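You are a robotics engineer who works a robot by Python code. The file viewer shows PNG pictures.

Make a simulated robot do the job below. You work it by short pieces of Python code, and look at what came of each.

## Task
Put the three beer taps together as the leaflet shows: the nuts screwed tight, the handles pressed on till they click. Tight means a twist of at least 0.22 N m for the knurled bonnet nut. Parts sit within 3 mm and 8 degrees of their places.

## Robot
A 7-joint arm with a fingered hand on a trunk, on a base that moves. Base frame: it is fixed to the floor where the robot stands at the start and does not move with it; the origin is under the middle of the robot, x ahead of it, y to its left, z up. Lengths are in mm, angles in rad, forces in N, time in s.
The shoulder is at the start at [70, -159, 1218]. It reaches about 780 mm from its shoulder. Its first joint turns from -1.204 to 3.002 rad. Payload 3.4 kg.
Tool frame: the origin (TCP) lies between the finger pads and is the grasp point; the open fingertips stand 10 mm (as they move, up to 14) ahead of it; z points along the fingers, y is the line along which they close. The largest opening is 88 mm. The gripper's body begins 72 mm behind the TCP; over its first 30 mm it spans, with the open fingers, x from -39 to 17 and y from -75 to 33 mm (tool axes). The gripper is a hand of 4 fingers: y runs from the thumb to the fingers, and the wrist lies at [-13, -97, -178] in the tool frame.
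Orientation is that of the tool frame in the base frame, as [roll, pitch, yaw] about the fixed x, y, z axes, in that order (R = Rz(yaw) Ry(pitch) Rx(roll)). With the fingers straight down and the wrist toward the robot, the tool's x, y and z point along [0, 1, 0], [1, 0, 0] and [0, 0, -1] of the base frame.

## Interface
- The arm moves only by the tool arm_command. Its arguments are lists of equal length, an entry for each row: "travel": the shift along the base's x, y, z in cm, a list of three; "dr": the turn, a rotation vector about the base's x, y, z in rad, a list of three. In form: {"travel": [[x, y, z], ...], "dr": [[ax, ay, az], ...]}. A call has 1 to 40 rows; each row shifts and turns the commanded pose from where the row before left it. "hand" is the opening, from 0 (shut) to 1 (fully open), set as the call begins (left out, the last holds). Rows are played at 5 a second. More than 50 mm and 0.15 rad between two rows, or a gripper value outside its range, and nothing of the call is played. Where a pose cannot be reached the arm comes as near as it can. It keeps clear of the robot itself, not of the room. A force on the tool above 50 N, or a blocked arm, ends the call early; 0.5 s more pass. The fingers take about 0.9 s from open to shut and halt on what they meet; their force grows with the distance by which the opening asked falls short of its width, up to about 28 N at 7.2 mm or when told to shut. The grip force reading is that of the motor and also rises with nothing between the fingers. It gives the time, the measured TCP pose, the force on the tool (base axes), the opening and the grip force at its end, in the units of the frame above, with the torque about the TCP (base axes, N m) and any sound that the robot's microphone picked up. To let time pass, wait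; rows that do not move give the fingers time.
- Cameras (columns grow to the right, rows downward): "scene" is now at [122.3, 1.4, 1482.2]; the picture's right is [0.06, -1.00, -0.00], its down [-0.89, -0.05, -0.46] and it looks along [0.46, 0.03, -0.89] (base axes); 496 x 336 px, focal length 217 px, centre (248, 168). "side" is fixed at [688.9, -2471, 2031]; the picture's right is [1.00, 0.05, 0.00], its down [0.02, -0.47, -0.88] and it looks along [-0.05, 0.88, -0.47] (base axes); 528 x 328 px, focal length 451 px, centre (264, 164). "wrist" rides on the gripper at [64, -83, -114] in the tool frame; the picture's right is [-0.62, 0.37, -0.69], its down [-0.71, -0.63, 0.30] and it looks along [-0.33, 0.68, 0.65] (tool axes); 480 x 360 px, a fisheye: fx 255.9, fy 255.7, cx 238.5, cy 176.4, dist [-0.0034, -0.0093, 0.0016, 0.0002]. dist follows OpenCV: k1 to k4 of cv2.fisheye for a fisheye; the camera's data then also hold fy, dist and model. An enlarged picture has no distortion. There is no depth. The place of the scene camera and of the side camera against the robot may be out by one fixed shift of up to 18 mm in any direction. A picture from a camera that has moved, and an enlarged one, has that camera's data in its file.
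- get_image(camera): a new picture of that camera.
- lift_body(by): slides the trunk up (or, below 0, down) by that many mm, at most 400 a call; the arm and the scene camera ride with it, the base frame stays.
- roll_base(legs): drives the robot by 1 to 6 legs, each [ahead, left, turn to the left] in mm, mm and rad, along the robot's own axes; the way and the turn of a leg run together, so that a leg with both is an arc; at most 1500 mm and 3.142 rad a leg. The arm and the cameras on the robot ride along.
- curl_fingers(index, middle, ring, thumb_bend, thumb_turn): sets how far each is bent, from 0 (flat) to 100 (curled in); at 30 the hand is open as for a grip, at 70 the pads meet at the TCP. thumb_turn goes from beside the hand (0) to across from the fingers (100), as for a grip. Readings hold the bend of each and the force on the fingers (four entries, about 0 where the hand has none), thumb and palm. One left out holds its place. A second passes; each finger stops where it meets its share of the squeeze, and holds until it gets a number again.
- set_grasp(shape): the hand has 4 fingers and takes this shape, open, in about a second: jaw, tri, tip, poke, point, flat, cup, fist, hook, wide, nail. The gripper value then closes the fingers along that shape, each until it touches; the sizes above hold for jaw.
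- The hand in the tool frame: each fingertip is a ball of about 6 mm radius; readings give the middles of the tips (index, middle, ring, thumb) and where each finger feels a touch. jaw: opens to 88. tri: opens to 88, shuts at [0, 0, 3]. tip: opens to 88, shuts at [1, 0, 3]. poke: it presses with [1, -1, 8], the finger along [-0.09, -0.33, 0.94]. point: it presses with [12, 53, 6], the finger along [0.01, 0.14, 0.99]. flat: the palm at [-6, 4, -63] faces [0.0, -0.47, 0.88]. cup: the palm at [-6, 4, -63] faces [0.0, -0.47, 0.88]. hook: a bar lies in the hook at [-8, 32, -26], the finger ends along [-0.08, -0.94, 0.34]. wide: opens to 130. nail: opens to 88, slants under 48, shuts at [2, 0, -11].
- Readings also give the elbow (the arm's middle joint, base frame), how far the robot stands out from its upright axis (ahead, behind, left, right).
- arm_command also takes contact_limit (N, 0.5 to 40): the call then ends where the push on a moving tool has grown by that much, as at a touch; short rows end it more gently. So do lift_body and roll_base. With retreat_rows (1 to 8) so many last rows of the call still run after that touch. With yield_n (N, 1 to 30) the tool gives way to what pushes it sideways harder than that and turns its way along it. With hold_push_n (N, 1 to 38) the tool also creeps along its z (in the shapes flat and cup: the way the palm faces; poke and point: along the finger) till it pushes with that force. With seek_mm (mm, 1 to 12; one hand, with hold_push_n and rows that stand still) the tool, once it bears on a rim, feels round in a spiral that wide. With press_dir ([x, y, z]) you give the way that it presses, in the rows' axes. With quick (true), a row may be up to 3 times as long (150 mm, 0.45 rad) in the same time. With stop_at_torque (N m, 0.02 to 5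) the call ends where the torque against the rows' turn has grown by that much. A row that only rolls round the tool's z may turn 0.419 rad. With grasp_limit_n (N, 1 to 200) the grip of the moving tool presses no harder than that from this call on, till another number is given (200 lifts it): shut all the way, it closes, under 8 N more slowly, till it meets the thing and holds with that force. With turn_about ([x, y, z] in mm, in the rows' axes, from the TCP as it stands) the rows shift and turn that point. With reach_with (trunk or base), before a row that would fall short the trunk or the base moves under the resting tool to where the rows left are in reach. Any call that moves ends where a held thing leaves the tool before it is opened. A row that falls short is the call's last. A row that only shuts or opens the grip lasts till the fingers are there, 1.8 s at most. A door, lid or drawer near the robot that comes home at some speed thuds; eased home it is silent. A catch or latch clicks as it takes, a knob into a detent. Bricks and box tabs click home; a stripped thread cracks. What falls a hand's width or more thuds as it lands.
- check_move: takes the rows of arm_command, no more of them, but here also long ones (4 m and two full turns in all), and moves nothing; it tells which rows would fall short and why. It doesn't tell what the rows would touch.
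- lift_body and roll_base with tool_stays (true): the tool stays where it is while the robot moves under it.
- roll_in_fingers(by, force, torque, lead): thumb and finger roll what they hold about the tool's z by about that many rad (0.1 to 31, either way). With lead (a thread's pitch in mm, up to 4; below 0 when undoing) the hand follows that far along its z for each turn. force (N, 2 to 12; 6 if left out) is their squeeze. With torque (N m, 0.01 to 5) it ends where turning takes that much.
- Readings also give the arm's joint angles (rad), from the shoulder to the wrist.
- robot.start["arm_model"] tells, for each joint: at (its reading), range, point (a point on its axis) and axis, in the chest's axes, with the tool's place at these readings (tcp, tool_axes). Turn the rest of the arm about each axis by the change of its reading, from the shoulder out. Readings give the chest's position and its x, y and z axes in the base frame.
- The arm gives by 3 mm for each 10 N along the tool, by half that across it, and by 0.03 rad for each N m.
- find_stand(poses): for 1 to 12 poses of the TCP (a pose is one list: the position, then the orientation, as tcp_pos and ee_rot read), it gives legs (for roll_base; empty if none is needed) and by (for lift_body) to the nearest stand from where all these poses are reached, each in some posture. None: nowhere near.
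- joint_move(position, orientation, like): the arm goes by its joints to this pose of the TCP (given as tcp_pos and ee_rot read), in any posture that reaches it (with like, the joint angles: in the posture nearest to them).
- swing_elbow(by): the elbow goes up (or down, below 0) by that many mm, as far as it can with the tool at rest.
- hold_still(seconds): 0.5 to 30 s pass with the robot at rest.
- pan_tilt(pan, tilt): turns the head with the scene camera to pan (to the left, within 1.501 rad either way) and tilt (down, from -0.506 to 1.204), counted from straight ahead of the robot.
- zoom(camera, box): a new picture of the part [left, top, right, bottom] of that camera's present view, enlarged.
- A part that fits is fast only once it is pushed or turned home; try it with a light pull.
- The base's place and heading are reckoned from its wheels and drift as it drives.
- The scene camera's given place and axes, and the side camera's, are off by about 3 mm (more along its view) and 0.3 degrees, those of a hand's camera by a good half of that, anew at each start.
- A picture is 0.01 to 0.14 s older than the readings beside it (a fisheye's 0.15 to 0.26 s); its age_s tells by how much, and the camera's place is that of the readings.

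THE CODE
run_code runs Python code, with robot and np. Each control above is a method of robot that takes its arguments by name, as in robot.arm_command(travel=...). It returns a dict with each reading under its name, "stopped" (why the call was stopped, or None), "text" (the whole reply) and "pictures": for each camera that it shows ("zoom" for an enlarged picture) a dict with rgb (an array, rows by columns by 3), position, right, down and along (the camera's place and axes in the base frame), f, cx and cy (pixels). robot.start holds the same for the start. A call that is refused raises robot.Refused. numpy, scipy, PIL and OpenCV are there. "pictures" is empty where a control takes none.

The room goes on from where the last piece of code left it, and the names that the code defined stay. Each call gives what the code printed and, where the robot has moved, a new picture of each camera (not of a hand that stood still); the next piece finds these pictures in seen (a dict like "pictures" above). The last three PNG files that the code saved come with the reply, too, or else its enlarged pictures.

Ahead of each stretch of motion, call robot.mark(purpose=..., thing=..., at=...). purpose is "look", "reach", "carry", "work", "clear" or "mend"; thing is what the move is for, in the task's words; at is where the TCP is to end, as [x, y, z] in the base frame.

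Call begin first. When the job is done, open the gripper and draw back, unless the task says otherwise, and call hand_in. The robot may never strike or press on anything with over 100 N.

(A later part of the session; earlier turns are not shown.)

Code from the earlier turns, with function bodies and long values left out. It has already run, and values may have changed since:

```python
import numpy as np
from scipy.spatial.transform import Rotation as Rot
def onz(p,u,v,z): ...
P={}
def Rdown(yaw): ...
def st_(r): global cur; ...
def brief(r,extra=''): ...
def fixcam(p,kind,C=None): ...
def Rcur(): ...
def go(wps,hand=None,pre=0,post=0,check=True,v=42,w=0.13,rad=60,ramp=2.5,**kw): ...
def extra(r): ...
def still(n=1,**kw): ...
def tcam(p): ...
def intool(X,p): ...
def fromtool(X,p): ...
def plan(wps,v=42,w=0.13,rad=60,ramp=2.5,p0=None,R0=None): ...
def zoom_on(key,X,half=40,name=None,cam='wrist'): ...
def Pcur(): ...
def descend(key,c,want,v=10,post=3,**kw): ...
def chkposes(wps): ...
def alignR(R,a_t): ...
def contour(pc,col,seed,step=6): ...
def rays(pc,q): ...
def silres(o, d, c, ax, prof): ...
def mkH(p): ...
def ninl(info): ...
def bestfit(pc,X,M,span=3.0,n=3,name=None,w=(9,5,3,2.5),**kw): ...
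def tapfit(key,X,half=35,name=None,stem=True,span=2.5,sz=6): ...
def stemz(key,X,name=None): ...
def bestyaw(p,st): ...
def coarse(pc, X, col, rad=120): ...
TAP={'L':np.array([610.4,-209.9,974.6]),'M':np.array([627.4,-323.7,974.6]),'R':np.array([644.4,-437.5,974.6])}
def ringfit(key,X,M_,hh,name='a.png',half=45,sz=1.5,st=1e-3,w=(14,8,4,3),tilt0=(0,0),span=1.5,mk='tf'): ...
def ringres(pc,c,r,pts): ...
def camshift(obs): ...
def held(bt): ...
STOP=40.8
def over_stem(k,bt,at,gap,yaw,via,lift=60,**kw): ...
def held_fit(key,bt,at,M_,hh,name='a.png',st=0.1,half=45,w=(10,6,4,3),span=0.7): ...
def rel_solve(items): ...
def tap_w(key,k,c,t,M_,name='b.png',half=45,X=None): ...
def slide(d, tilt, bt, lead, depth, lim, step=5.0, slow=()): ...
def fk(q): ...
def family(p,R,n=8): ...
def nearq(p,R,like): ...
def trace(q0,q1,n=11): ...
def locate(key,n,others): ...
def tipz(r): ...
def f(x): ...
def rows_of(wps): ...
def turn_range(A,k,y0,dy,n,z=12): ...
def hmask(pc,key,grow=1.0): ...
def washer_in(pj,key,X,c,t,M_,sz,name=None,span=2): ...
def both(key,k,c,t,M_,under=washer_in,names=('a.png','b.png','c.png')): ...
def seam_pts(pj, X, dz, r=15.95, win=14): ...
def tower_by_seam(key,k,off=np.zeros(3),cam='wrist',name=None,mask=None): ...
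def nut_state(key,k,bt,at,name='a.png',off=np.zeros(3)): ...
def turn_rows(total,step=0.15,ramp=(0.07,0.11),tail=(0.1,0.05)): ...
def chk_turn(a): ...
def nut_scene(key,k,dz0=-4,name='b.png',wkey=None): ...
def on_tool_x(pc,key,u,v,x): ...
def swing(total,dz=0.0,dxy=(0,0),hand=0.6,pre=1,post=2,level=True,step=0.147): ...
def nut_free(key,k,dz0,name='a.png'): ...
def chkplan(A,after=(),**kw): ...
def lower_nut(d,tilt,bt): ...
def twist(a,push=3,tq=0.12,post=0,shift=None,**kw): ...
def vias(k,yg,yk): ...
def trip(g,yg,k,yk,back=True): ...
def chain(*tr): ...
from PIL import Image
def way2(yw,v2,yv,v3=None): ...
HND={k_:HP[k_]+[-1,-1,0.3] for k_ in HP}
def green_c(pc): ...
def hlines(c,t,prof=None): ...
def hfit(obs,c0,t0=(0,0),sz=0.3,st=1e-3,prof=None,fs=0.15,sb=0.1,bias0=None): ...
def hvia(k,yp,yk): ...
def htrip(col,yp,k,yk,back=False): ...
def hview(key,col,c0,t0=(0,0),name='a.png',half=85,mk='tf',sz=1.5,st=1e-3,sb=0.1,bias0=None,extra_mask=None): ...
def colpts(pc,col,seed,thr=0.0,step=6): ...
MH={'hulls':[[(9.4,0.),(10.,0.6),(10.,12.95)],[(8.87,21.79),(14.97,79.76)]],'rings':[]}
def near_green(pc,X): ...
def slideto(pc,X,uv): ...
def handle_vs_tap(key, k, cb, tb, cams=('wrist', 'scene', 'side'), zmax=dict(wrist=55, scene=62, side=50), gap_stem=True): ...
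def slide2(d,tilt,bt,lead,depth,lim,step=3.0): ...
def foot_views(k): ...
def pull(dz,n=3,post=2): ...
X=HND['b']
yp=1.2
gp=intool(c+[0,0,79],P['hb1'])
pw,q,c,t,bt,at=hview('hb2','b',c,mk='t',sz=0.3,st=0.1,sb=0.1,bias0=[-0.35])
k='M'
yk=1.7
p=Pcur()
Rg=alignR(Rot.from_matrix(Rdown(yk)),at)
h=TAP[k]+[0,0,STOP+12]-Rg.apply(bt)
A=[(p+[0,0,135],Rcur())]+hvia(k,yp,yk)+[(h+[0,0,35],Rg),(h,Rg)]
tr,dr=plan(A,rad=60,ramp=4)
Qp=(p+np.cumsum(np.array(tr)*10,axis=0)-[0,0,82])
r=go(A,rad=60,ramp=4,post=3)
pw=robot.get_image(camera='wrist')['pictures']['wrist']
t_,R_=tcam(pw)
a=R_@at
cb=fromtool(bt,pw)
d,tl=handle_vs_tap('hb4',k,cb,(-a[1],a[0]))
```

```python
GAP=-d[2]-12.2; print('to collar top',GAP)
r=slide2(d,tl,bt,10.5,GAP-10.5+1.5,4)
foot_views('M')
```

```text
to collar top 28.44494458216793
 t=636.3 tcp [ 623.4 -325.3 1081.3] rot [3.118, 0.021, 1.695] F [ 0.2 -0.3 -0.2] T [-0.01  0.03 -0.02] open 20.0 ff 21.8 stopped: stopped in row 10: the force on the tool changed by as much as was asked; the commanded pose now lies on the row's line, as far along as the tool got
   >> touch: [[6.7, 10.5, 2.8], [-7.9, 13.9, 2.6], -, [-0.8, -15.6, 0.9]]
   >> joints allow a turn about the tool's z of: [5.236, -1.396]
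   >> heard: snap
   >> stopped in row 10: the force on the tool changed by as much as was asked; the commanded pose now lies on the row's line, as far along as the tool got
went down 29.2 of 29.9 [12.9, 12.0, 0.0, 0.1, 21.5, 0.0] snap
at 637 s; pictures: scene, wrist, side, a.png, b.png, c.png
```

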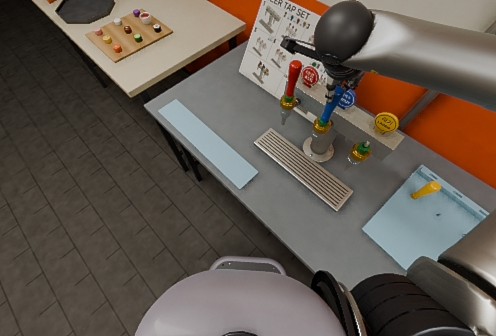

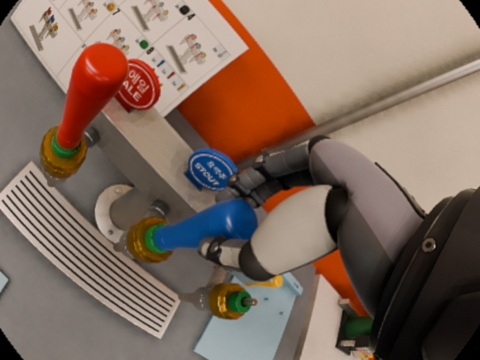

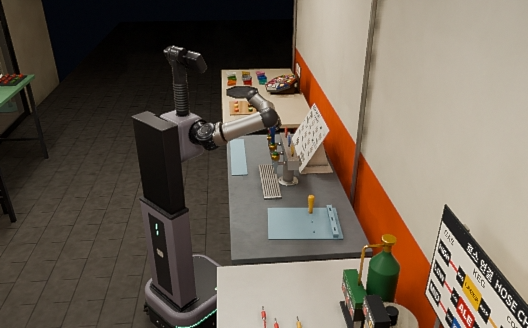

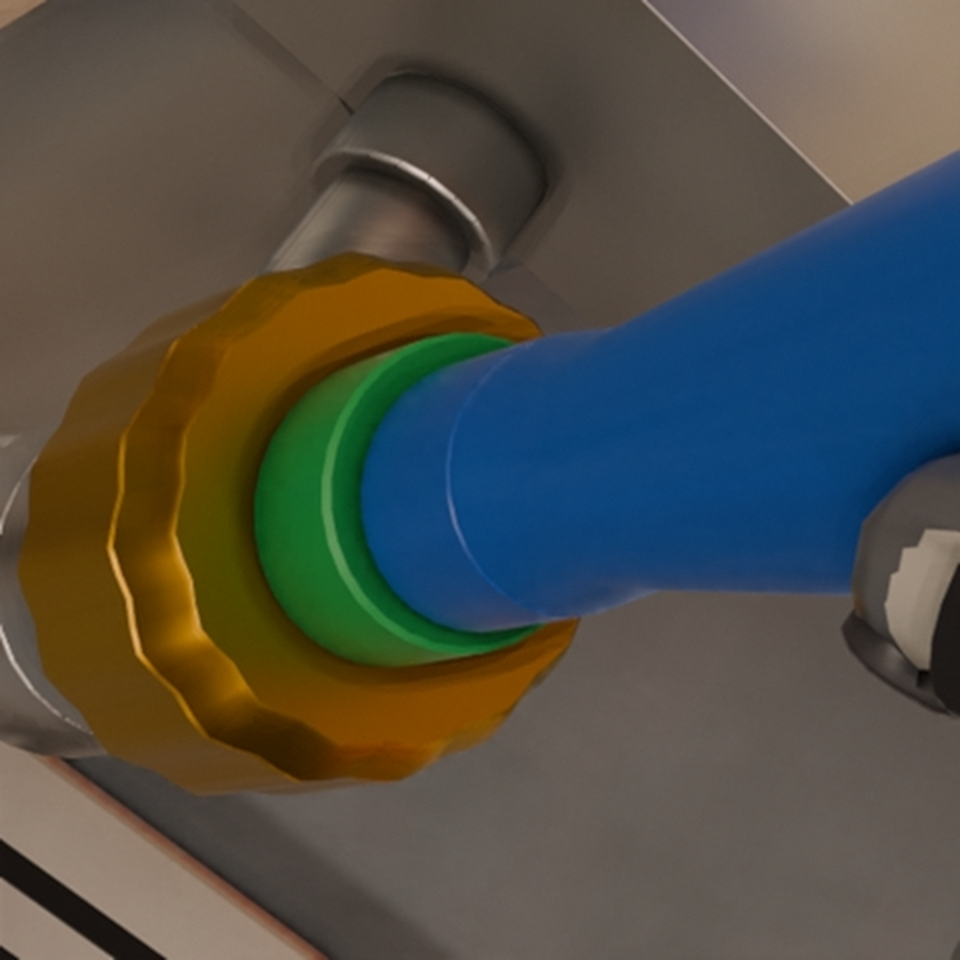

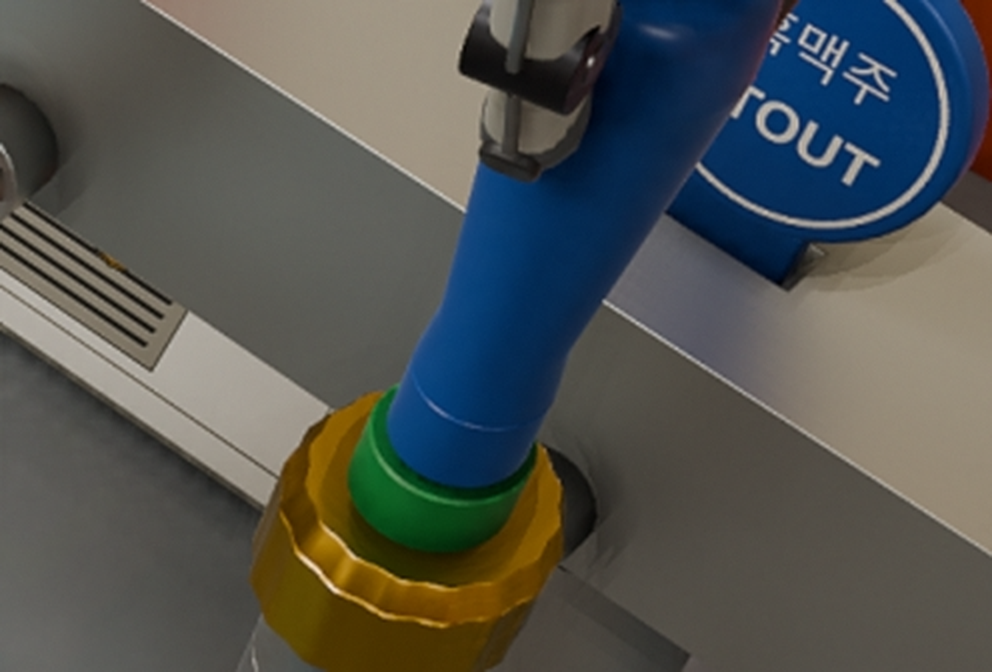

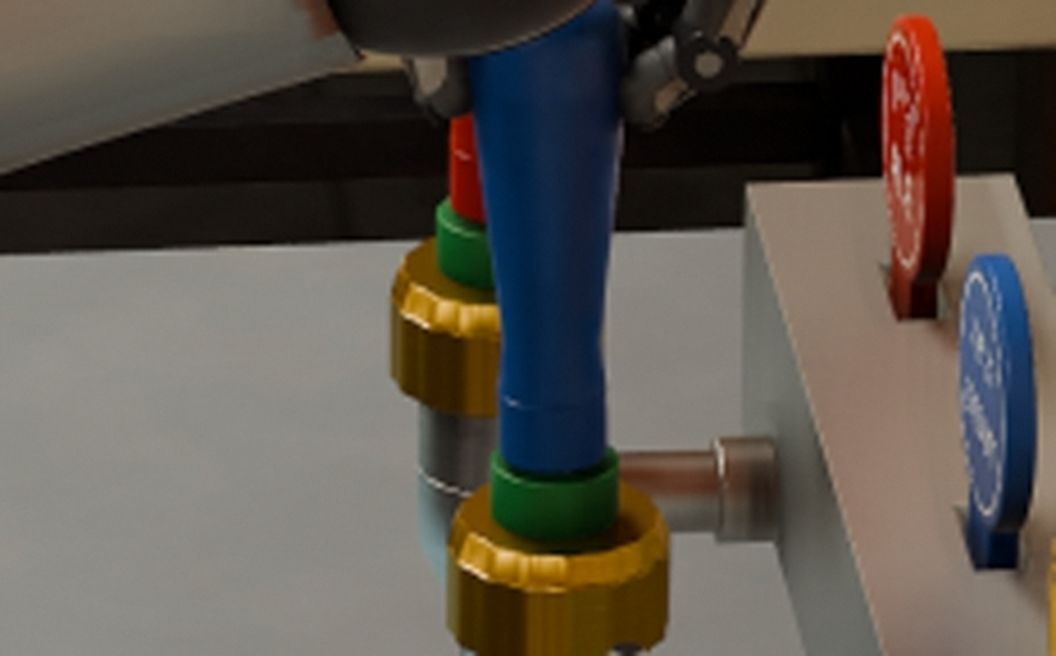

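```python
robot.mark(purpose='work',thing='blue handle',at=(Pcur()+[0,0,1]).tolist())
z0=cur['tcp_pos'][2]
r=st_(robot.arm_command(travel=[[0,0,0.13]]*6,dr=[[0,0,0]]*6,contact_limit=3.5)); brief(r); extra(r); print('rose',r['tcp_pos'][2]-z0)
foot_views('M')
```

```text
t=638.0 tcp [ 624.2 -324.2 1082.1] rot [3.117, 0.021, 1.695] F [ 0.5 -0.2 -2.1] T [-0.01  0.06 -0.01] open 19.5 ff 22.6 stopped: stopped in row 4: the force on the tool changed by as much as was asked; the commanded pose now lies on the row's line, as far along as the tool got
   >> touch: [[5.5, 12.6, 3.5], [-6.6, 12.0, 3.6], -, [0.3, -16.0, 2.7]]
   >> joints allow a turn about the tool's z of: [5.236, -1.396]
   >> stopped in row 4: the force on the tool changed by as much as was asked; the commanded pose now lies on the row's line, as far along as the tool got
rose 0.7999999999999545
at 638 s; pictures: scene, wrist, side, a.png, b.png, c.png
```

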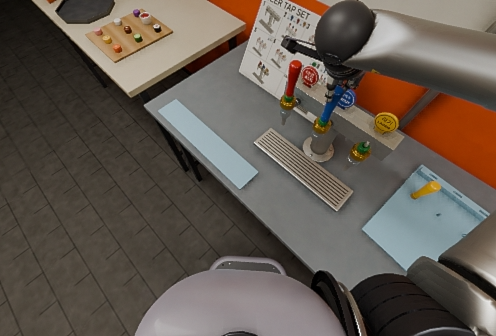

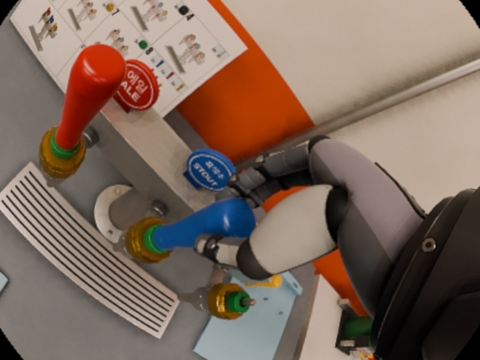

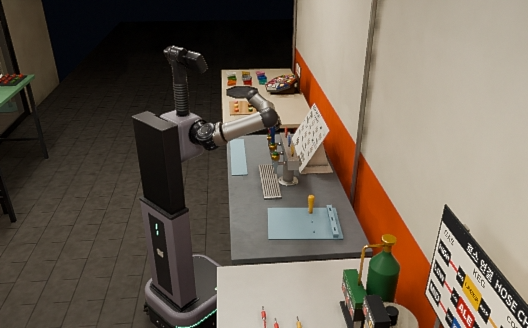

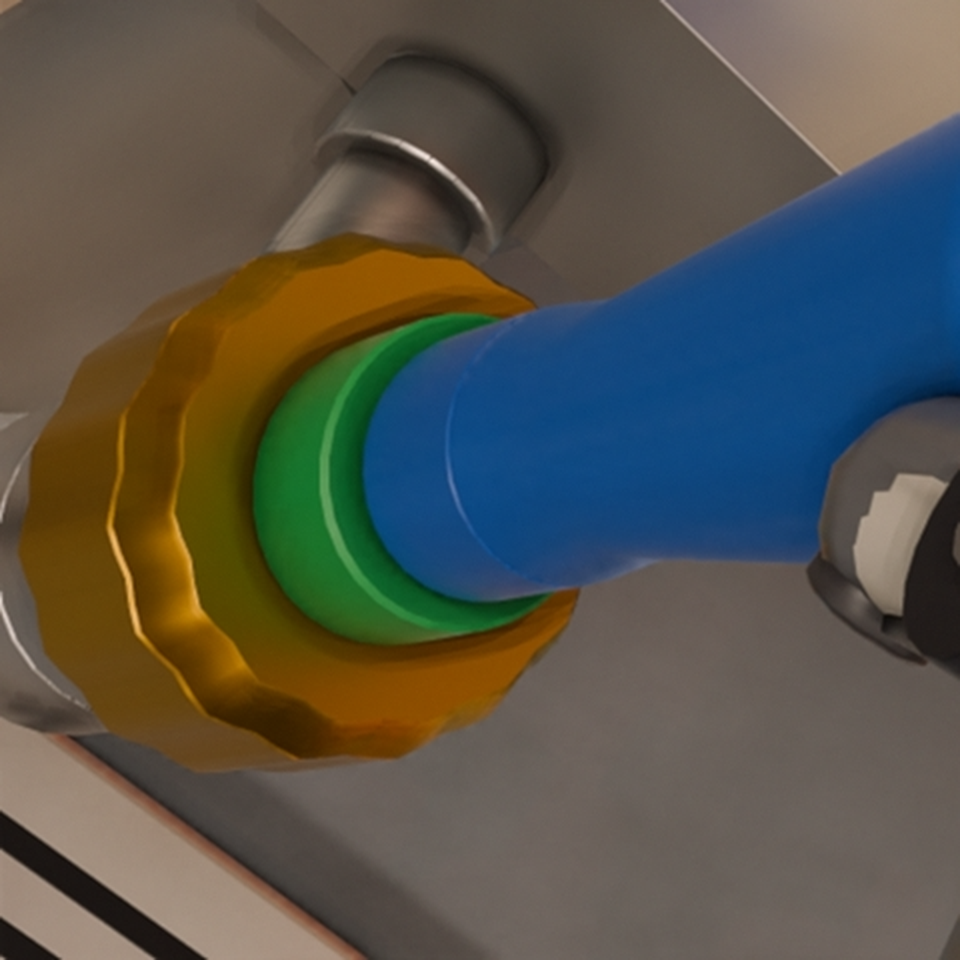

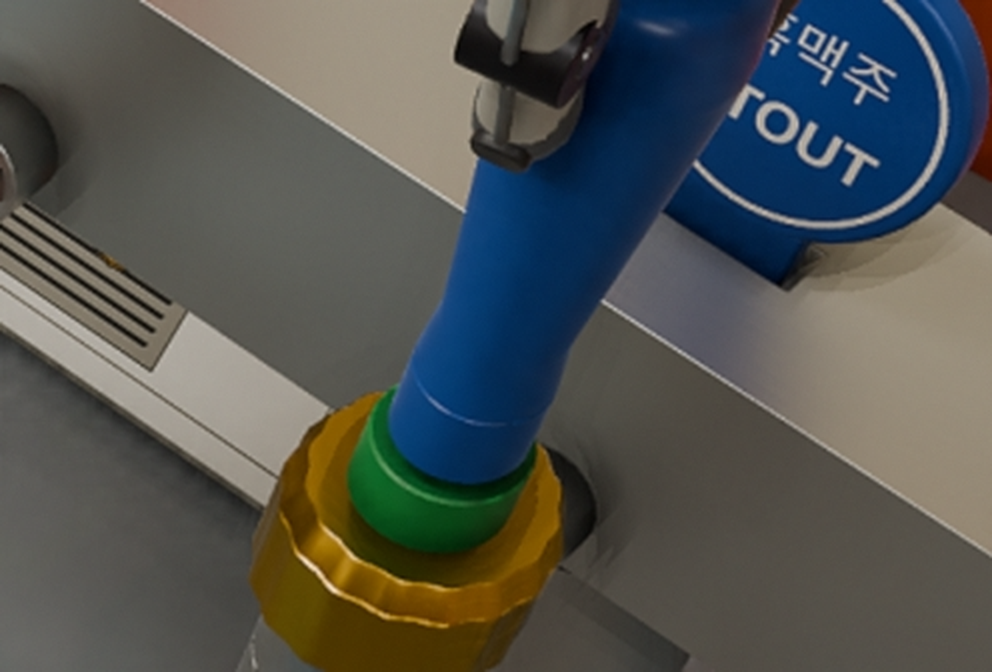

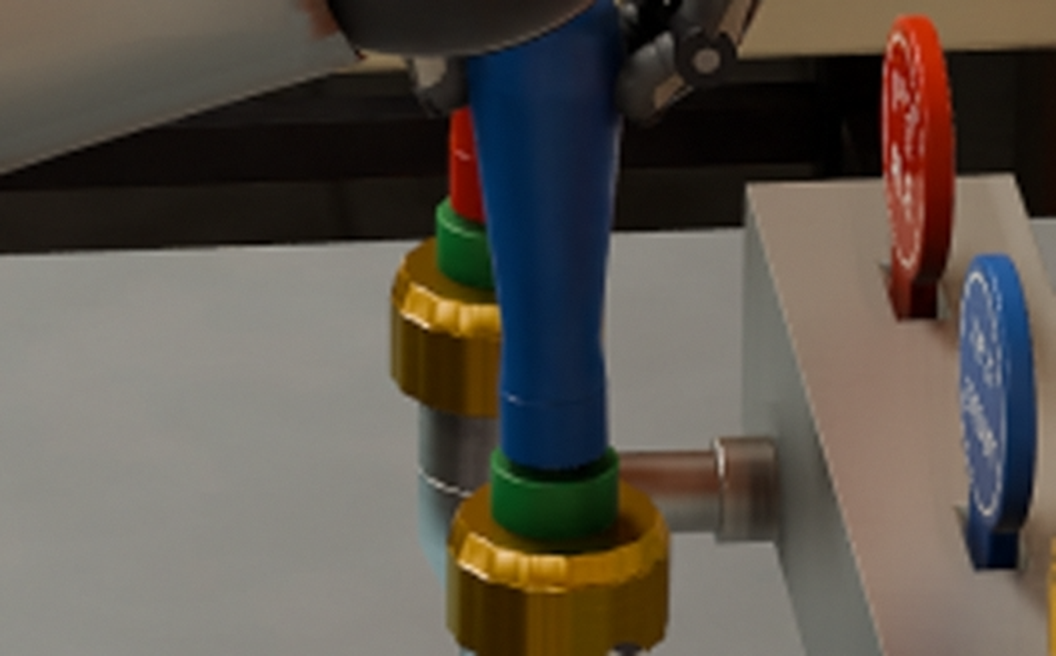

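```python
robot.mark(purpose='clear',thing='blue handle',at=(Pcur()+[0,0,60]).tolist())
r=still(1,hand=0.6)
p=Pcur(); X=HND['y']; yp=1.25
A=[(p+[0,0,62],Rot.from_matrix(Rdown(1.7))),((745,-500,1115),1.5),(X+[-6,10,205],yp),(X+[0,0,122],yp)]
print(chkplan(A,rad=50),chkposes(A+htrip('y',yp,'R',1.6)[1:]))
tr,dr=plan(A,rad=50); Qp=(p+np.cumsum(np.array(tr)*10,axis=0)); print(Qp.round(0))
assert all(z_>1080 for x_,y_,z_ in Qp if y_>-510)
robot.mark(purpose='reach',thing='yellow handle',at=(X+[0,0,82]).tolist())
r=go(A,rad=50,post=3); print(r['joint angles'],r['elbow'])
pw,q,c,t,bt,at=hview('hy0','y',X,half=75,sz=0.7,sb=0.3)
```

```text
t=639.8 tcp [ 623.7 -324.8 1082.9] rot [3.117, 0.021, 1.695] F [ 0.5  0.2 -0.1] T [0.02 0.01 0.02] open 53.4 ff 0.0 stopped: None
   >> mean force: [0.07, -0.26, -0.69]
   >> joints allow a turn about the tool's z of: [5.236, -1.396]
ok 16 rows every row is in reach
[[ 624. -325. 1097.]
 [ 626. -327. 1124.]
 [ 646. -356. 1139.]
 [ 669. -389. 1134.]
 [ 692. -423. 1128.]
 [ 715. -456. 1123.]
 [ 737. -489. 1112.]
 [ 757. -518. 1092.]
 [ 773. -542. 1063.]
 [ 789. -566. 1034.]
 [ 804. -590. 1005.]
 [ 817. -610.  971.]
 [ 824. -621.  933.]
 [ 826. -624.  907.]
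 [ 827. -626.  894.]
 [ 828. -626.  890.]]
rows 19 t=644.5 tcp [ 829.9 -625.5  889.5] rot [-3.136, 0.002, 1.254] F [0.2 0.2 0.5] T [-0.01  0.01 -0.03] open 53.2 ff 0.1 stopped: None
   >> mean force: [0.16, -0.11, -0.17]
   >> joints allow a turn about the tool's z of: [2.269, -0.873]
[2.0, 1.742, 0.881, 1.813, 0.771, 1.227, -1.637] [551.9, -826.8, 1142.2]
hy0 [ 827.54 -624.92  767.73] [-0.0, 0.0003] inl 171/172 rms 0.12 bias [0.05] tool [  2.05  -0.39 122.87] grip pt [ 1.65 -0.77 43.87]
at 645 s; pictures: scene, wrist, side, a.png
```

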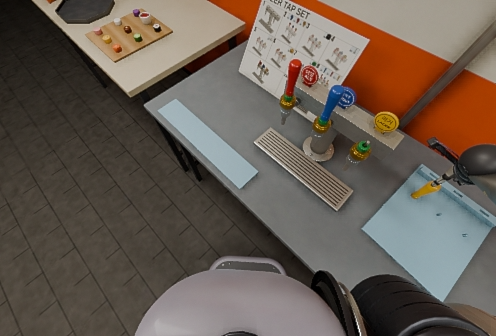

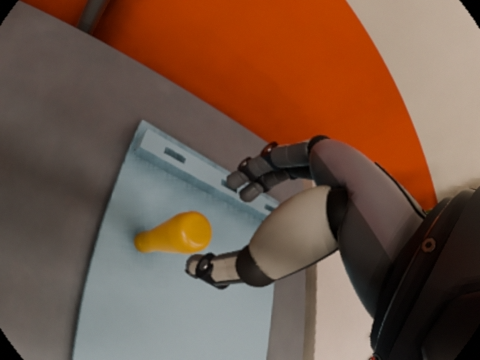

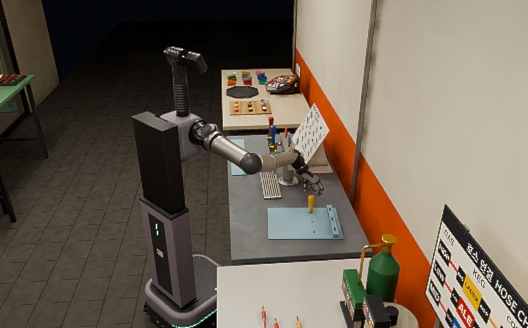

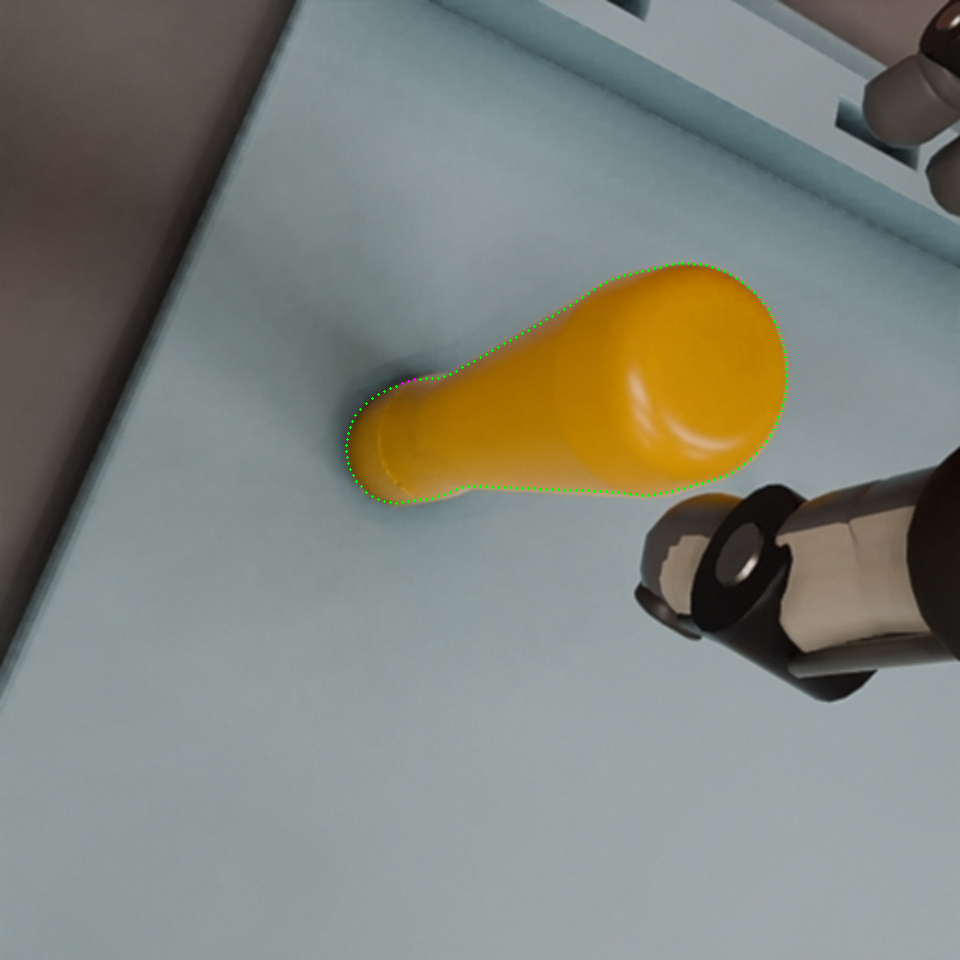

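```python
ps=zoom_on('tend',np.array([745,-470,980.]),28,cam='scene',name='b.png')
p_sc=fixcam(robot.get_image(camera='scene')['pictures']['scene'],'sc')
c1=onz(p_sc,404,138,980.3); c2=onz(p_sc,393,149,980.3); camp=Pcur()-[0,0,41]+Rcur().apply([64,-83,-114]); print(c1,c2,'camera at grip',camp)
assert min(c1[1],c2[1])-camp[1]>45
r=descend('hy0',c+[0,0,79],(1.8,1.6,3.0),post=1,v=14)
pw,q,c,t,bt,at=hview('hy1','y',c,sz=1.0,sb=0.3,name=None)
gp=intool(c+[0,0,79],P['hy1']); assert np.linalg.norm(gp[:2]-[1.5,1.5])<2.5,gp
r=still(1,hand=0,grasp_limit_n=22); print(r['finger forces'],r['fingertips'])
pw,q,c,t,bt,at=hview('hy2','y',c,mk='t',sz=0.3,st=0.1,sb=0.1)
```

```text
[ 756.57 -477.13  980.3 ] [ 707.76 -480.85  980.3 ] camera at grip [ 771.04 -539.17  963.2 ]
[ -2.59   0.47 -40.86] t=646.0 tcp [ 825.9 -626.1  847.3] rot [-3.136, 0.002, 1.254] F [-0.2  0.3  0.2] T [0.01 0.   0.02] open 53.2 ff 0.0 stopped: None
hy1 [ 825.3  -624.58  766.33] [-0.0002, -0.0001] inl 173/188 rms 0.12 bias [-0.11] tool [ 2.84  0.78 82.09] grip pt [2.5  0.63 3.09]
 t=648.0 tcp [ 825.8 -625.9  847.2] rot [-3.136, 0.002, 1.254] F [ 0.4 -0.5  1.5] T [ 0.03 -0.01 -0.03] open 20.1 ff 21.8 stopped: None
   >> mean force: [-0.07, -0.14, 0.03]
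   >> touch: [[5.8, 11.6, 3.2], [-5.9, 12.9, 2.8], -, [-0.9, -16.1, 1.5]]
   >> joints allow a turn about the tool's z of: [2.269, -0.873]
[10.0, 10.8, 0.0, 0.0, 19.6, 0.0] [[7.9, 15.0, 3.5], [-7.6, 16.4, 3.7], [-21.8, -6.5, -50.6], [0.5, -19.9, 2.7]]
hy2 [ 825.59 -626.1   766.41] [0.0203, 0.0073] inl 108/231 rms 0.12 bias [0.1] tool [ 1.4   1.79 81.99] grip pt [-0.29  2.67  3.01]
at 648 s; pictures: scene, wrist, side, b.png, a.png
```

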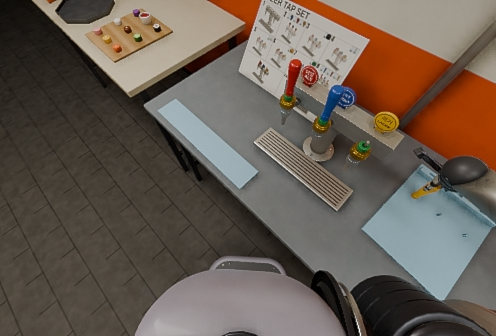

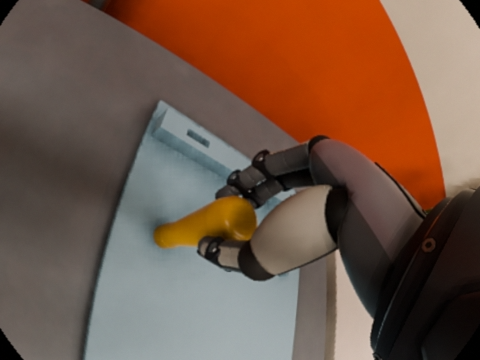

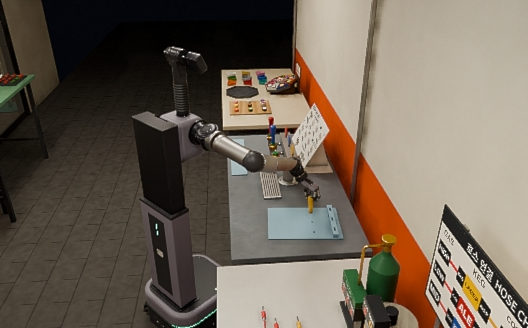

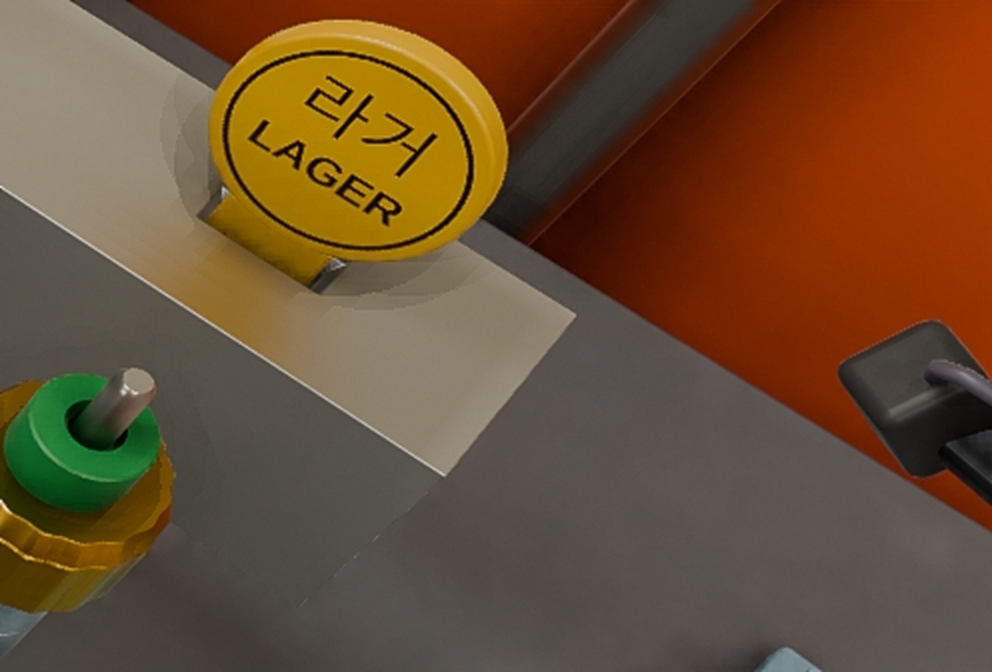

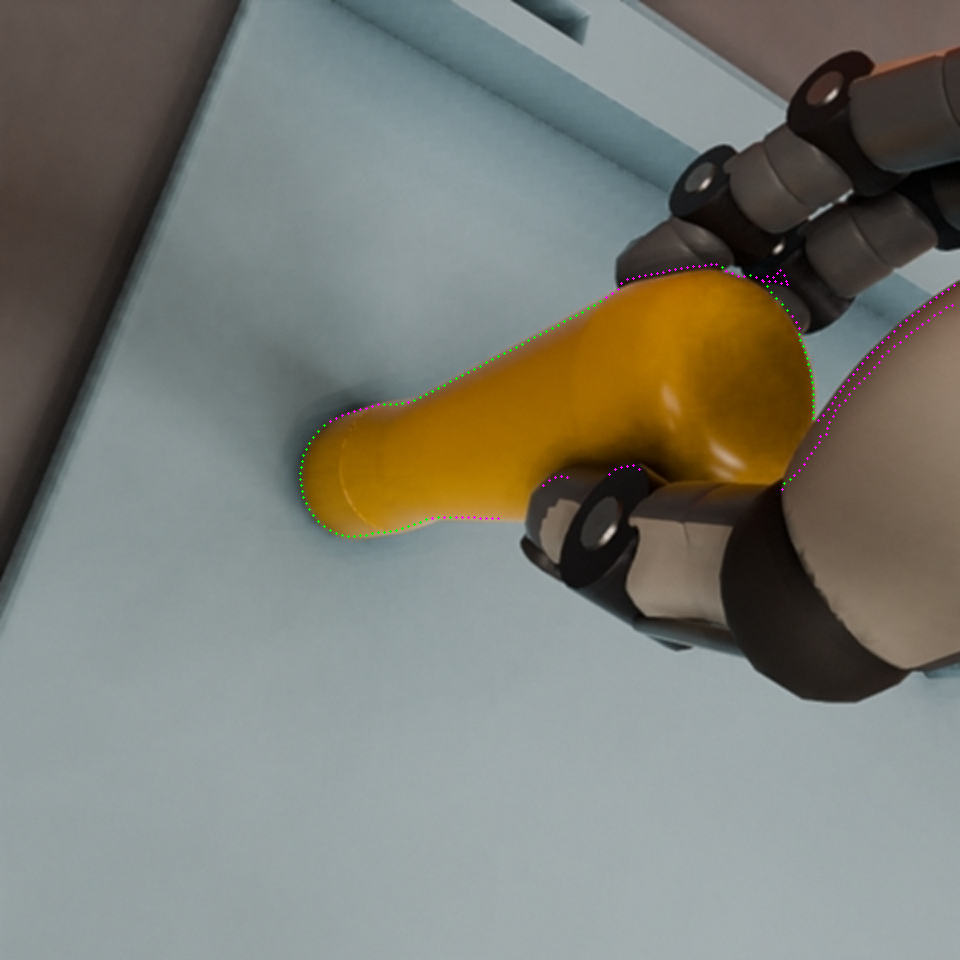

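```python
k='R'; yk=1.6; p=Pcur()
Rg=alignR(Rot.from_matrix(Rdown(yk)),at); h=TAP[k]+[0,0,STOP+12]-Rg.apply(bt)
A=[(p+[0,0,150],Rcur()),((745,-545,1140),1.45),(h+[0,0,35],Rg),(h,Rg)]
print(chkplan(A,rad=60,ramp=4),chkposes(A+[(h-[0,0,40],Rg),(h+[0,0,40],Rg)]))
tr,dr=plan(A,rad=60,ramp=4); Qp=(p+np.cumsum(np.array(tr)*10,axis=0)-[0,0,82]); print(Qp.round(0)[3:])
assert all(z_>1045 for x_,y_,z_ in Qp if y_>-520 and x_>665)
robot.mark(purpose='carry',thing='yellow handle for the right tap',at=(TAP[k]+[0,0,108]).tolist())
r=go(A,rad=60,ramp=4,post=3); print(r['joint angles'],r['elbow'],r['finger forces'])
pw=robot.get_image(camera='wrist')['pictures']['wrist']; t_,R_=tcam(pw); a=R_@at; cb=fromtool(bt,pw); print(cb,a)
d,tl=handle_vs_tap('hy4',k,cb,(-a[1],a[0]))
for n in 'abc': Image.open(n+'.png').save('v'+n+'.png')
```

```text
ok 17 rows every row is in reach
[[ 825. -626.  854.]
 [ 822. -623.  894.]
 [ 813. -614.  932.]
 [ 797. -598.  965.]
 [ 780. -580.  996.]
 [ 762. -562. 1026.]
 [ 739. -538. 1048.]
 [ 712. -510. 1059.]
 [ 684. -482. 1061.]
 [ 661. -457. 1059.]
 [ 645. -441. 1052.]
 [ 642. -437. 1038.]
 [ 642. -437. 1030.]
 [ 642. -437. 1027.]]
rows 20 t=652.2 tcp [ 641.9 -437.8 1109.1] rot [3.128, 0.024, 1.596] F [ 0.5  0.2 -0.6] T [0.   0.02 0.01] open 20.2 ff 22.5 stopped: None
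   >> mean force: [-0.47, -0.11, -0.63]
   >> touch: [[5.9, 13.1, 3.3], [-5.9, 13.5, 2.8], -, [0.9, -16.2, 2.1]]
   >> joints allow a turn about the tool's z of: [4.712, -1.222]
[2.253, 1.25, 1.283, 2.264, 1.302, 1.881, -1.442] [606.7, -727.8, 1234.6] [10.4, 11.4, 0.1, 0.0, 19.4, 0.0]
[ 643.84 -436.79 1028.68] [-0.  0.  1.]
wrist u [0.61 0.8 ] collar-foot -1.79 stem-foot -1.62 inl 10/106 lean -0.0097 | along 0.01 dz -40.8 inl 53/298 rms 0.32  inl 137/202 rms 0.31
scene u [-0.15  0.99] collar-foot -1.93 stem-foot -2.47 inl 50/106 lean -0.0069 | along -2.68 dz -40.9 inl 88/279 rms 0.33  inl 144/202 rms 0.36
side u [-1.   -0.02] collar-foot 0.22 stem-foot -0.57 inl 45/108 lean 0.0216 | along -4.76 dz -40.9 inl 70/268 rms 0.27  inl 108/206 rms 0.37
offset [ 0.33 -2.3 ] res [ 0.05 -0.04  0.03] lean [-0.0176, -0.0055] res [-0.0053, 0.0042, -0.0039] collar base - foot z [-43.7 -43.7 -42.1]
at 652 s; pictures: scene, wrist, side, va.png, vb.png, vc.png
```

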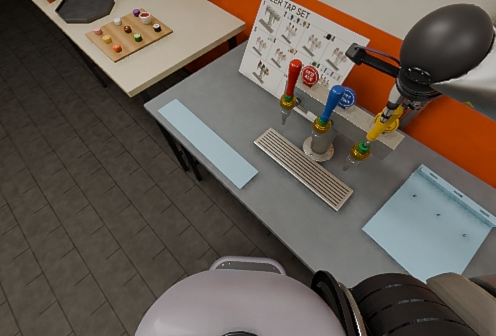

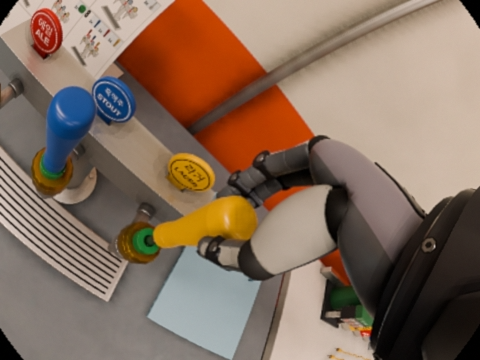

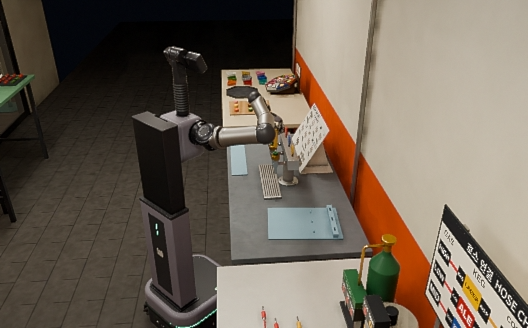

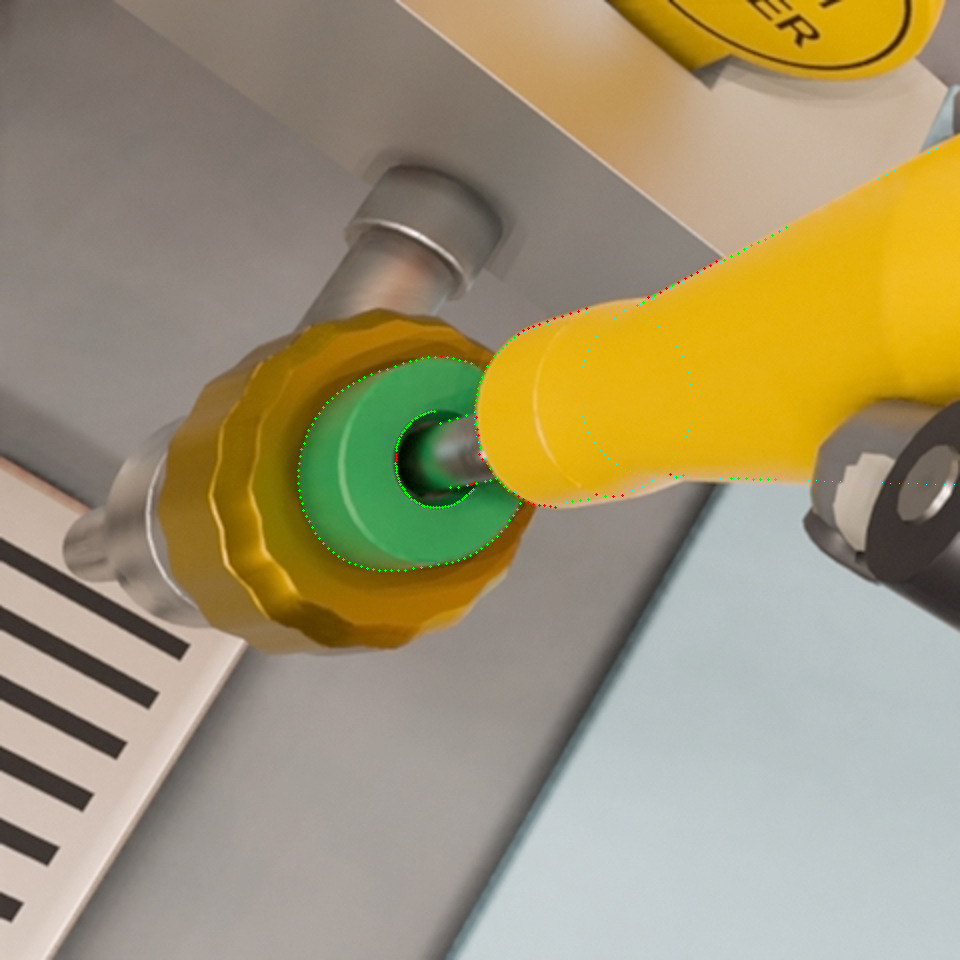

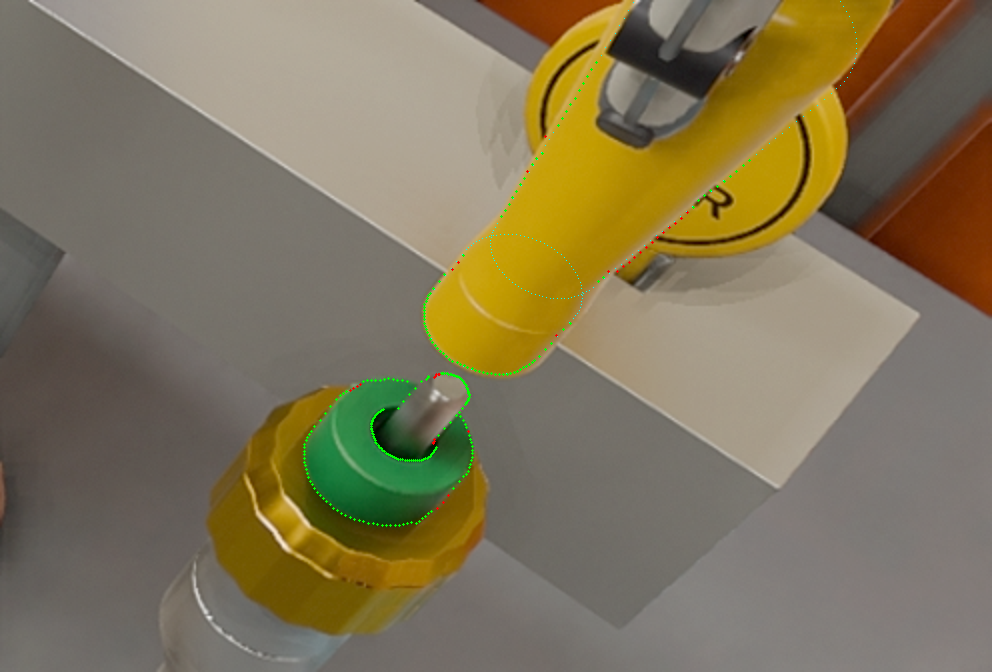

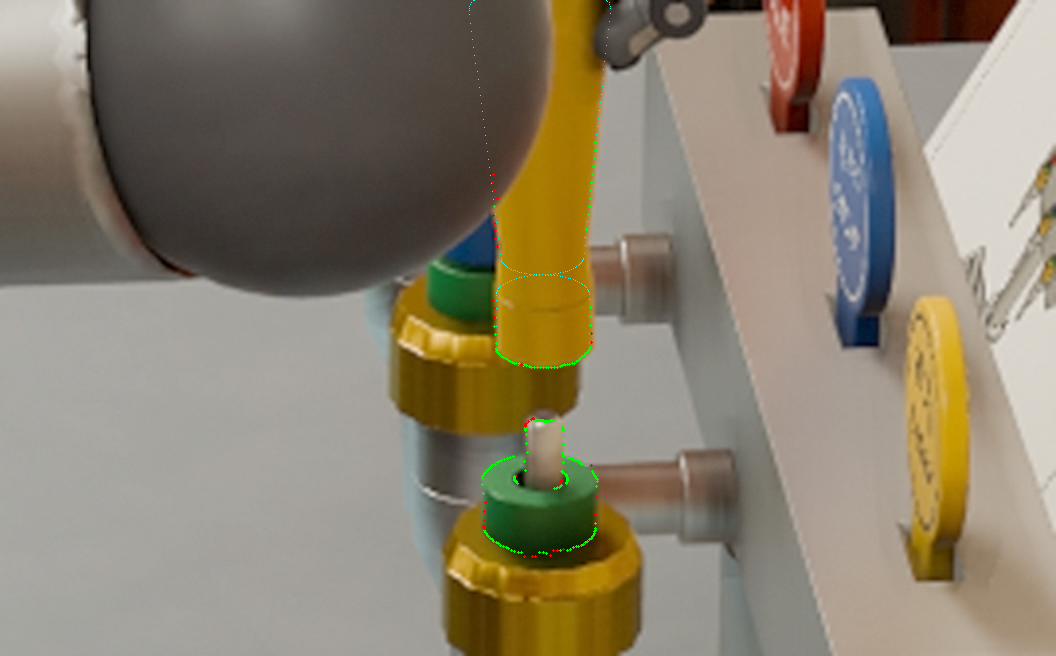

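```python
d[2]=-43.0; GAP=-d[2]-12.2; print('to collar top',GAP)
r=slide2(d,tl*0.85,bt,12,GAP-12+5,5)
foot_views('R')
```

```text
to collar top 30.8
 t=655.0 tcp [ 643.7 -437.6 1081.3] rot [3.14, 0.022, 1.595] F [ 0.  -0.2  0.5] T [-0.01  0.03 -0.02] open 20.2 ff 22.0 stopped: stopped in row 11: the force on the tool changed by as much as was asked; the commanded pose now lies on the row's line, as far along as the tool got
   >> touch: [[6.2, 13.1, 2.7], [-5.6, 12.7, 3.3], -, [-0.4, -16.1, 1.9]]
   >> joints allow a turn about the tool's z of: [4.712, -1.222]
   >> heard: snap
   >> stopped in row 11: the force on the tool changed by as much as was asked; the commanded pose now lies on the row's line, as far along as the tool got
went down 27.8 of 35.8 [10.8, 11.7, 0.0, 0.1, 20.0, 0.0] snap
at 655 s; pictures: scene, wrist, side, a.png, b.png, c.png
```

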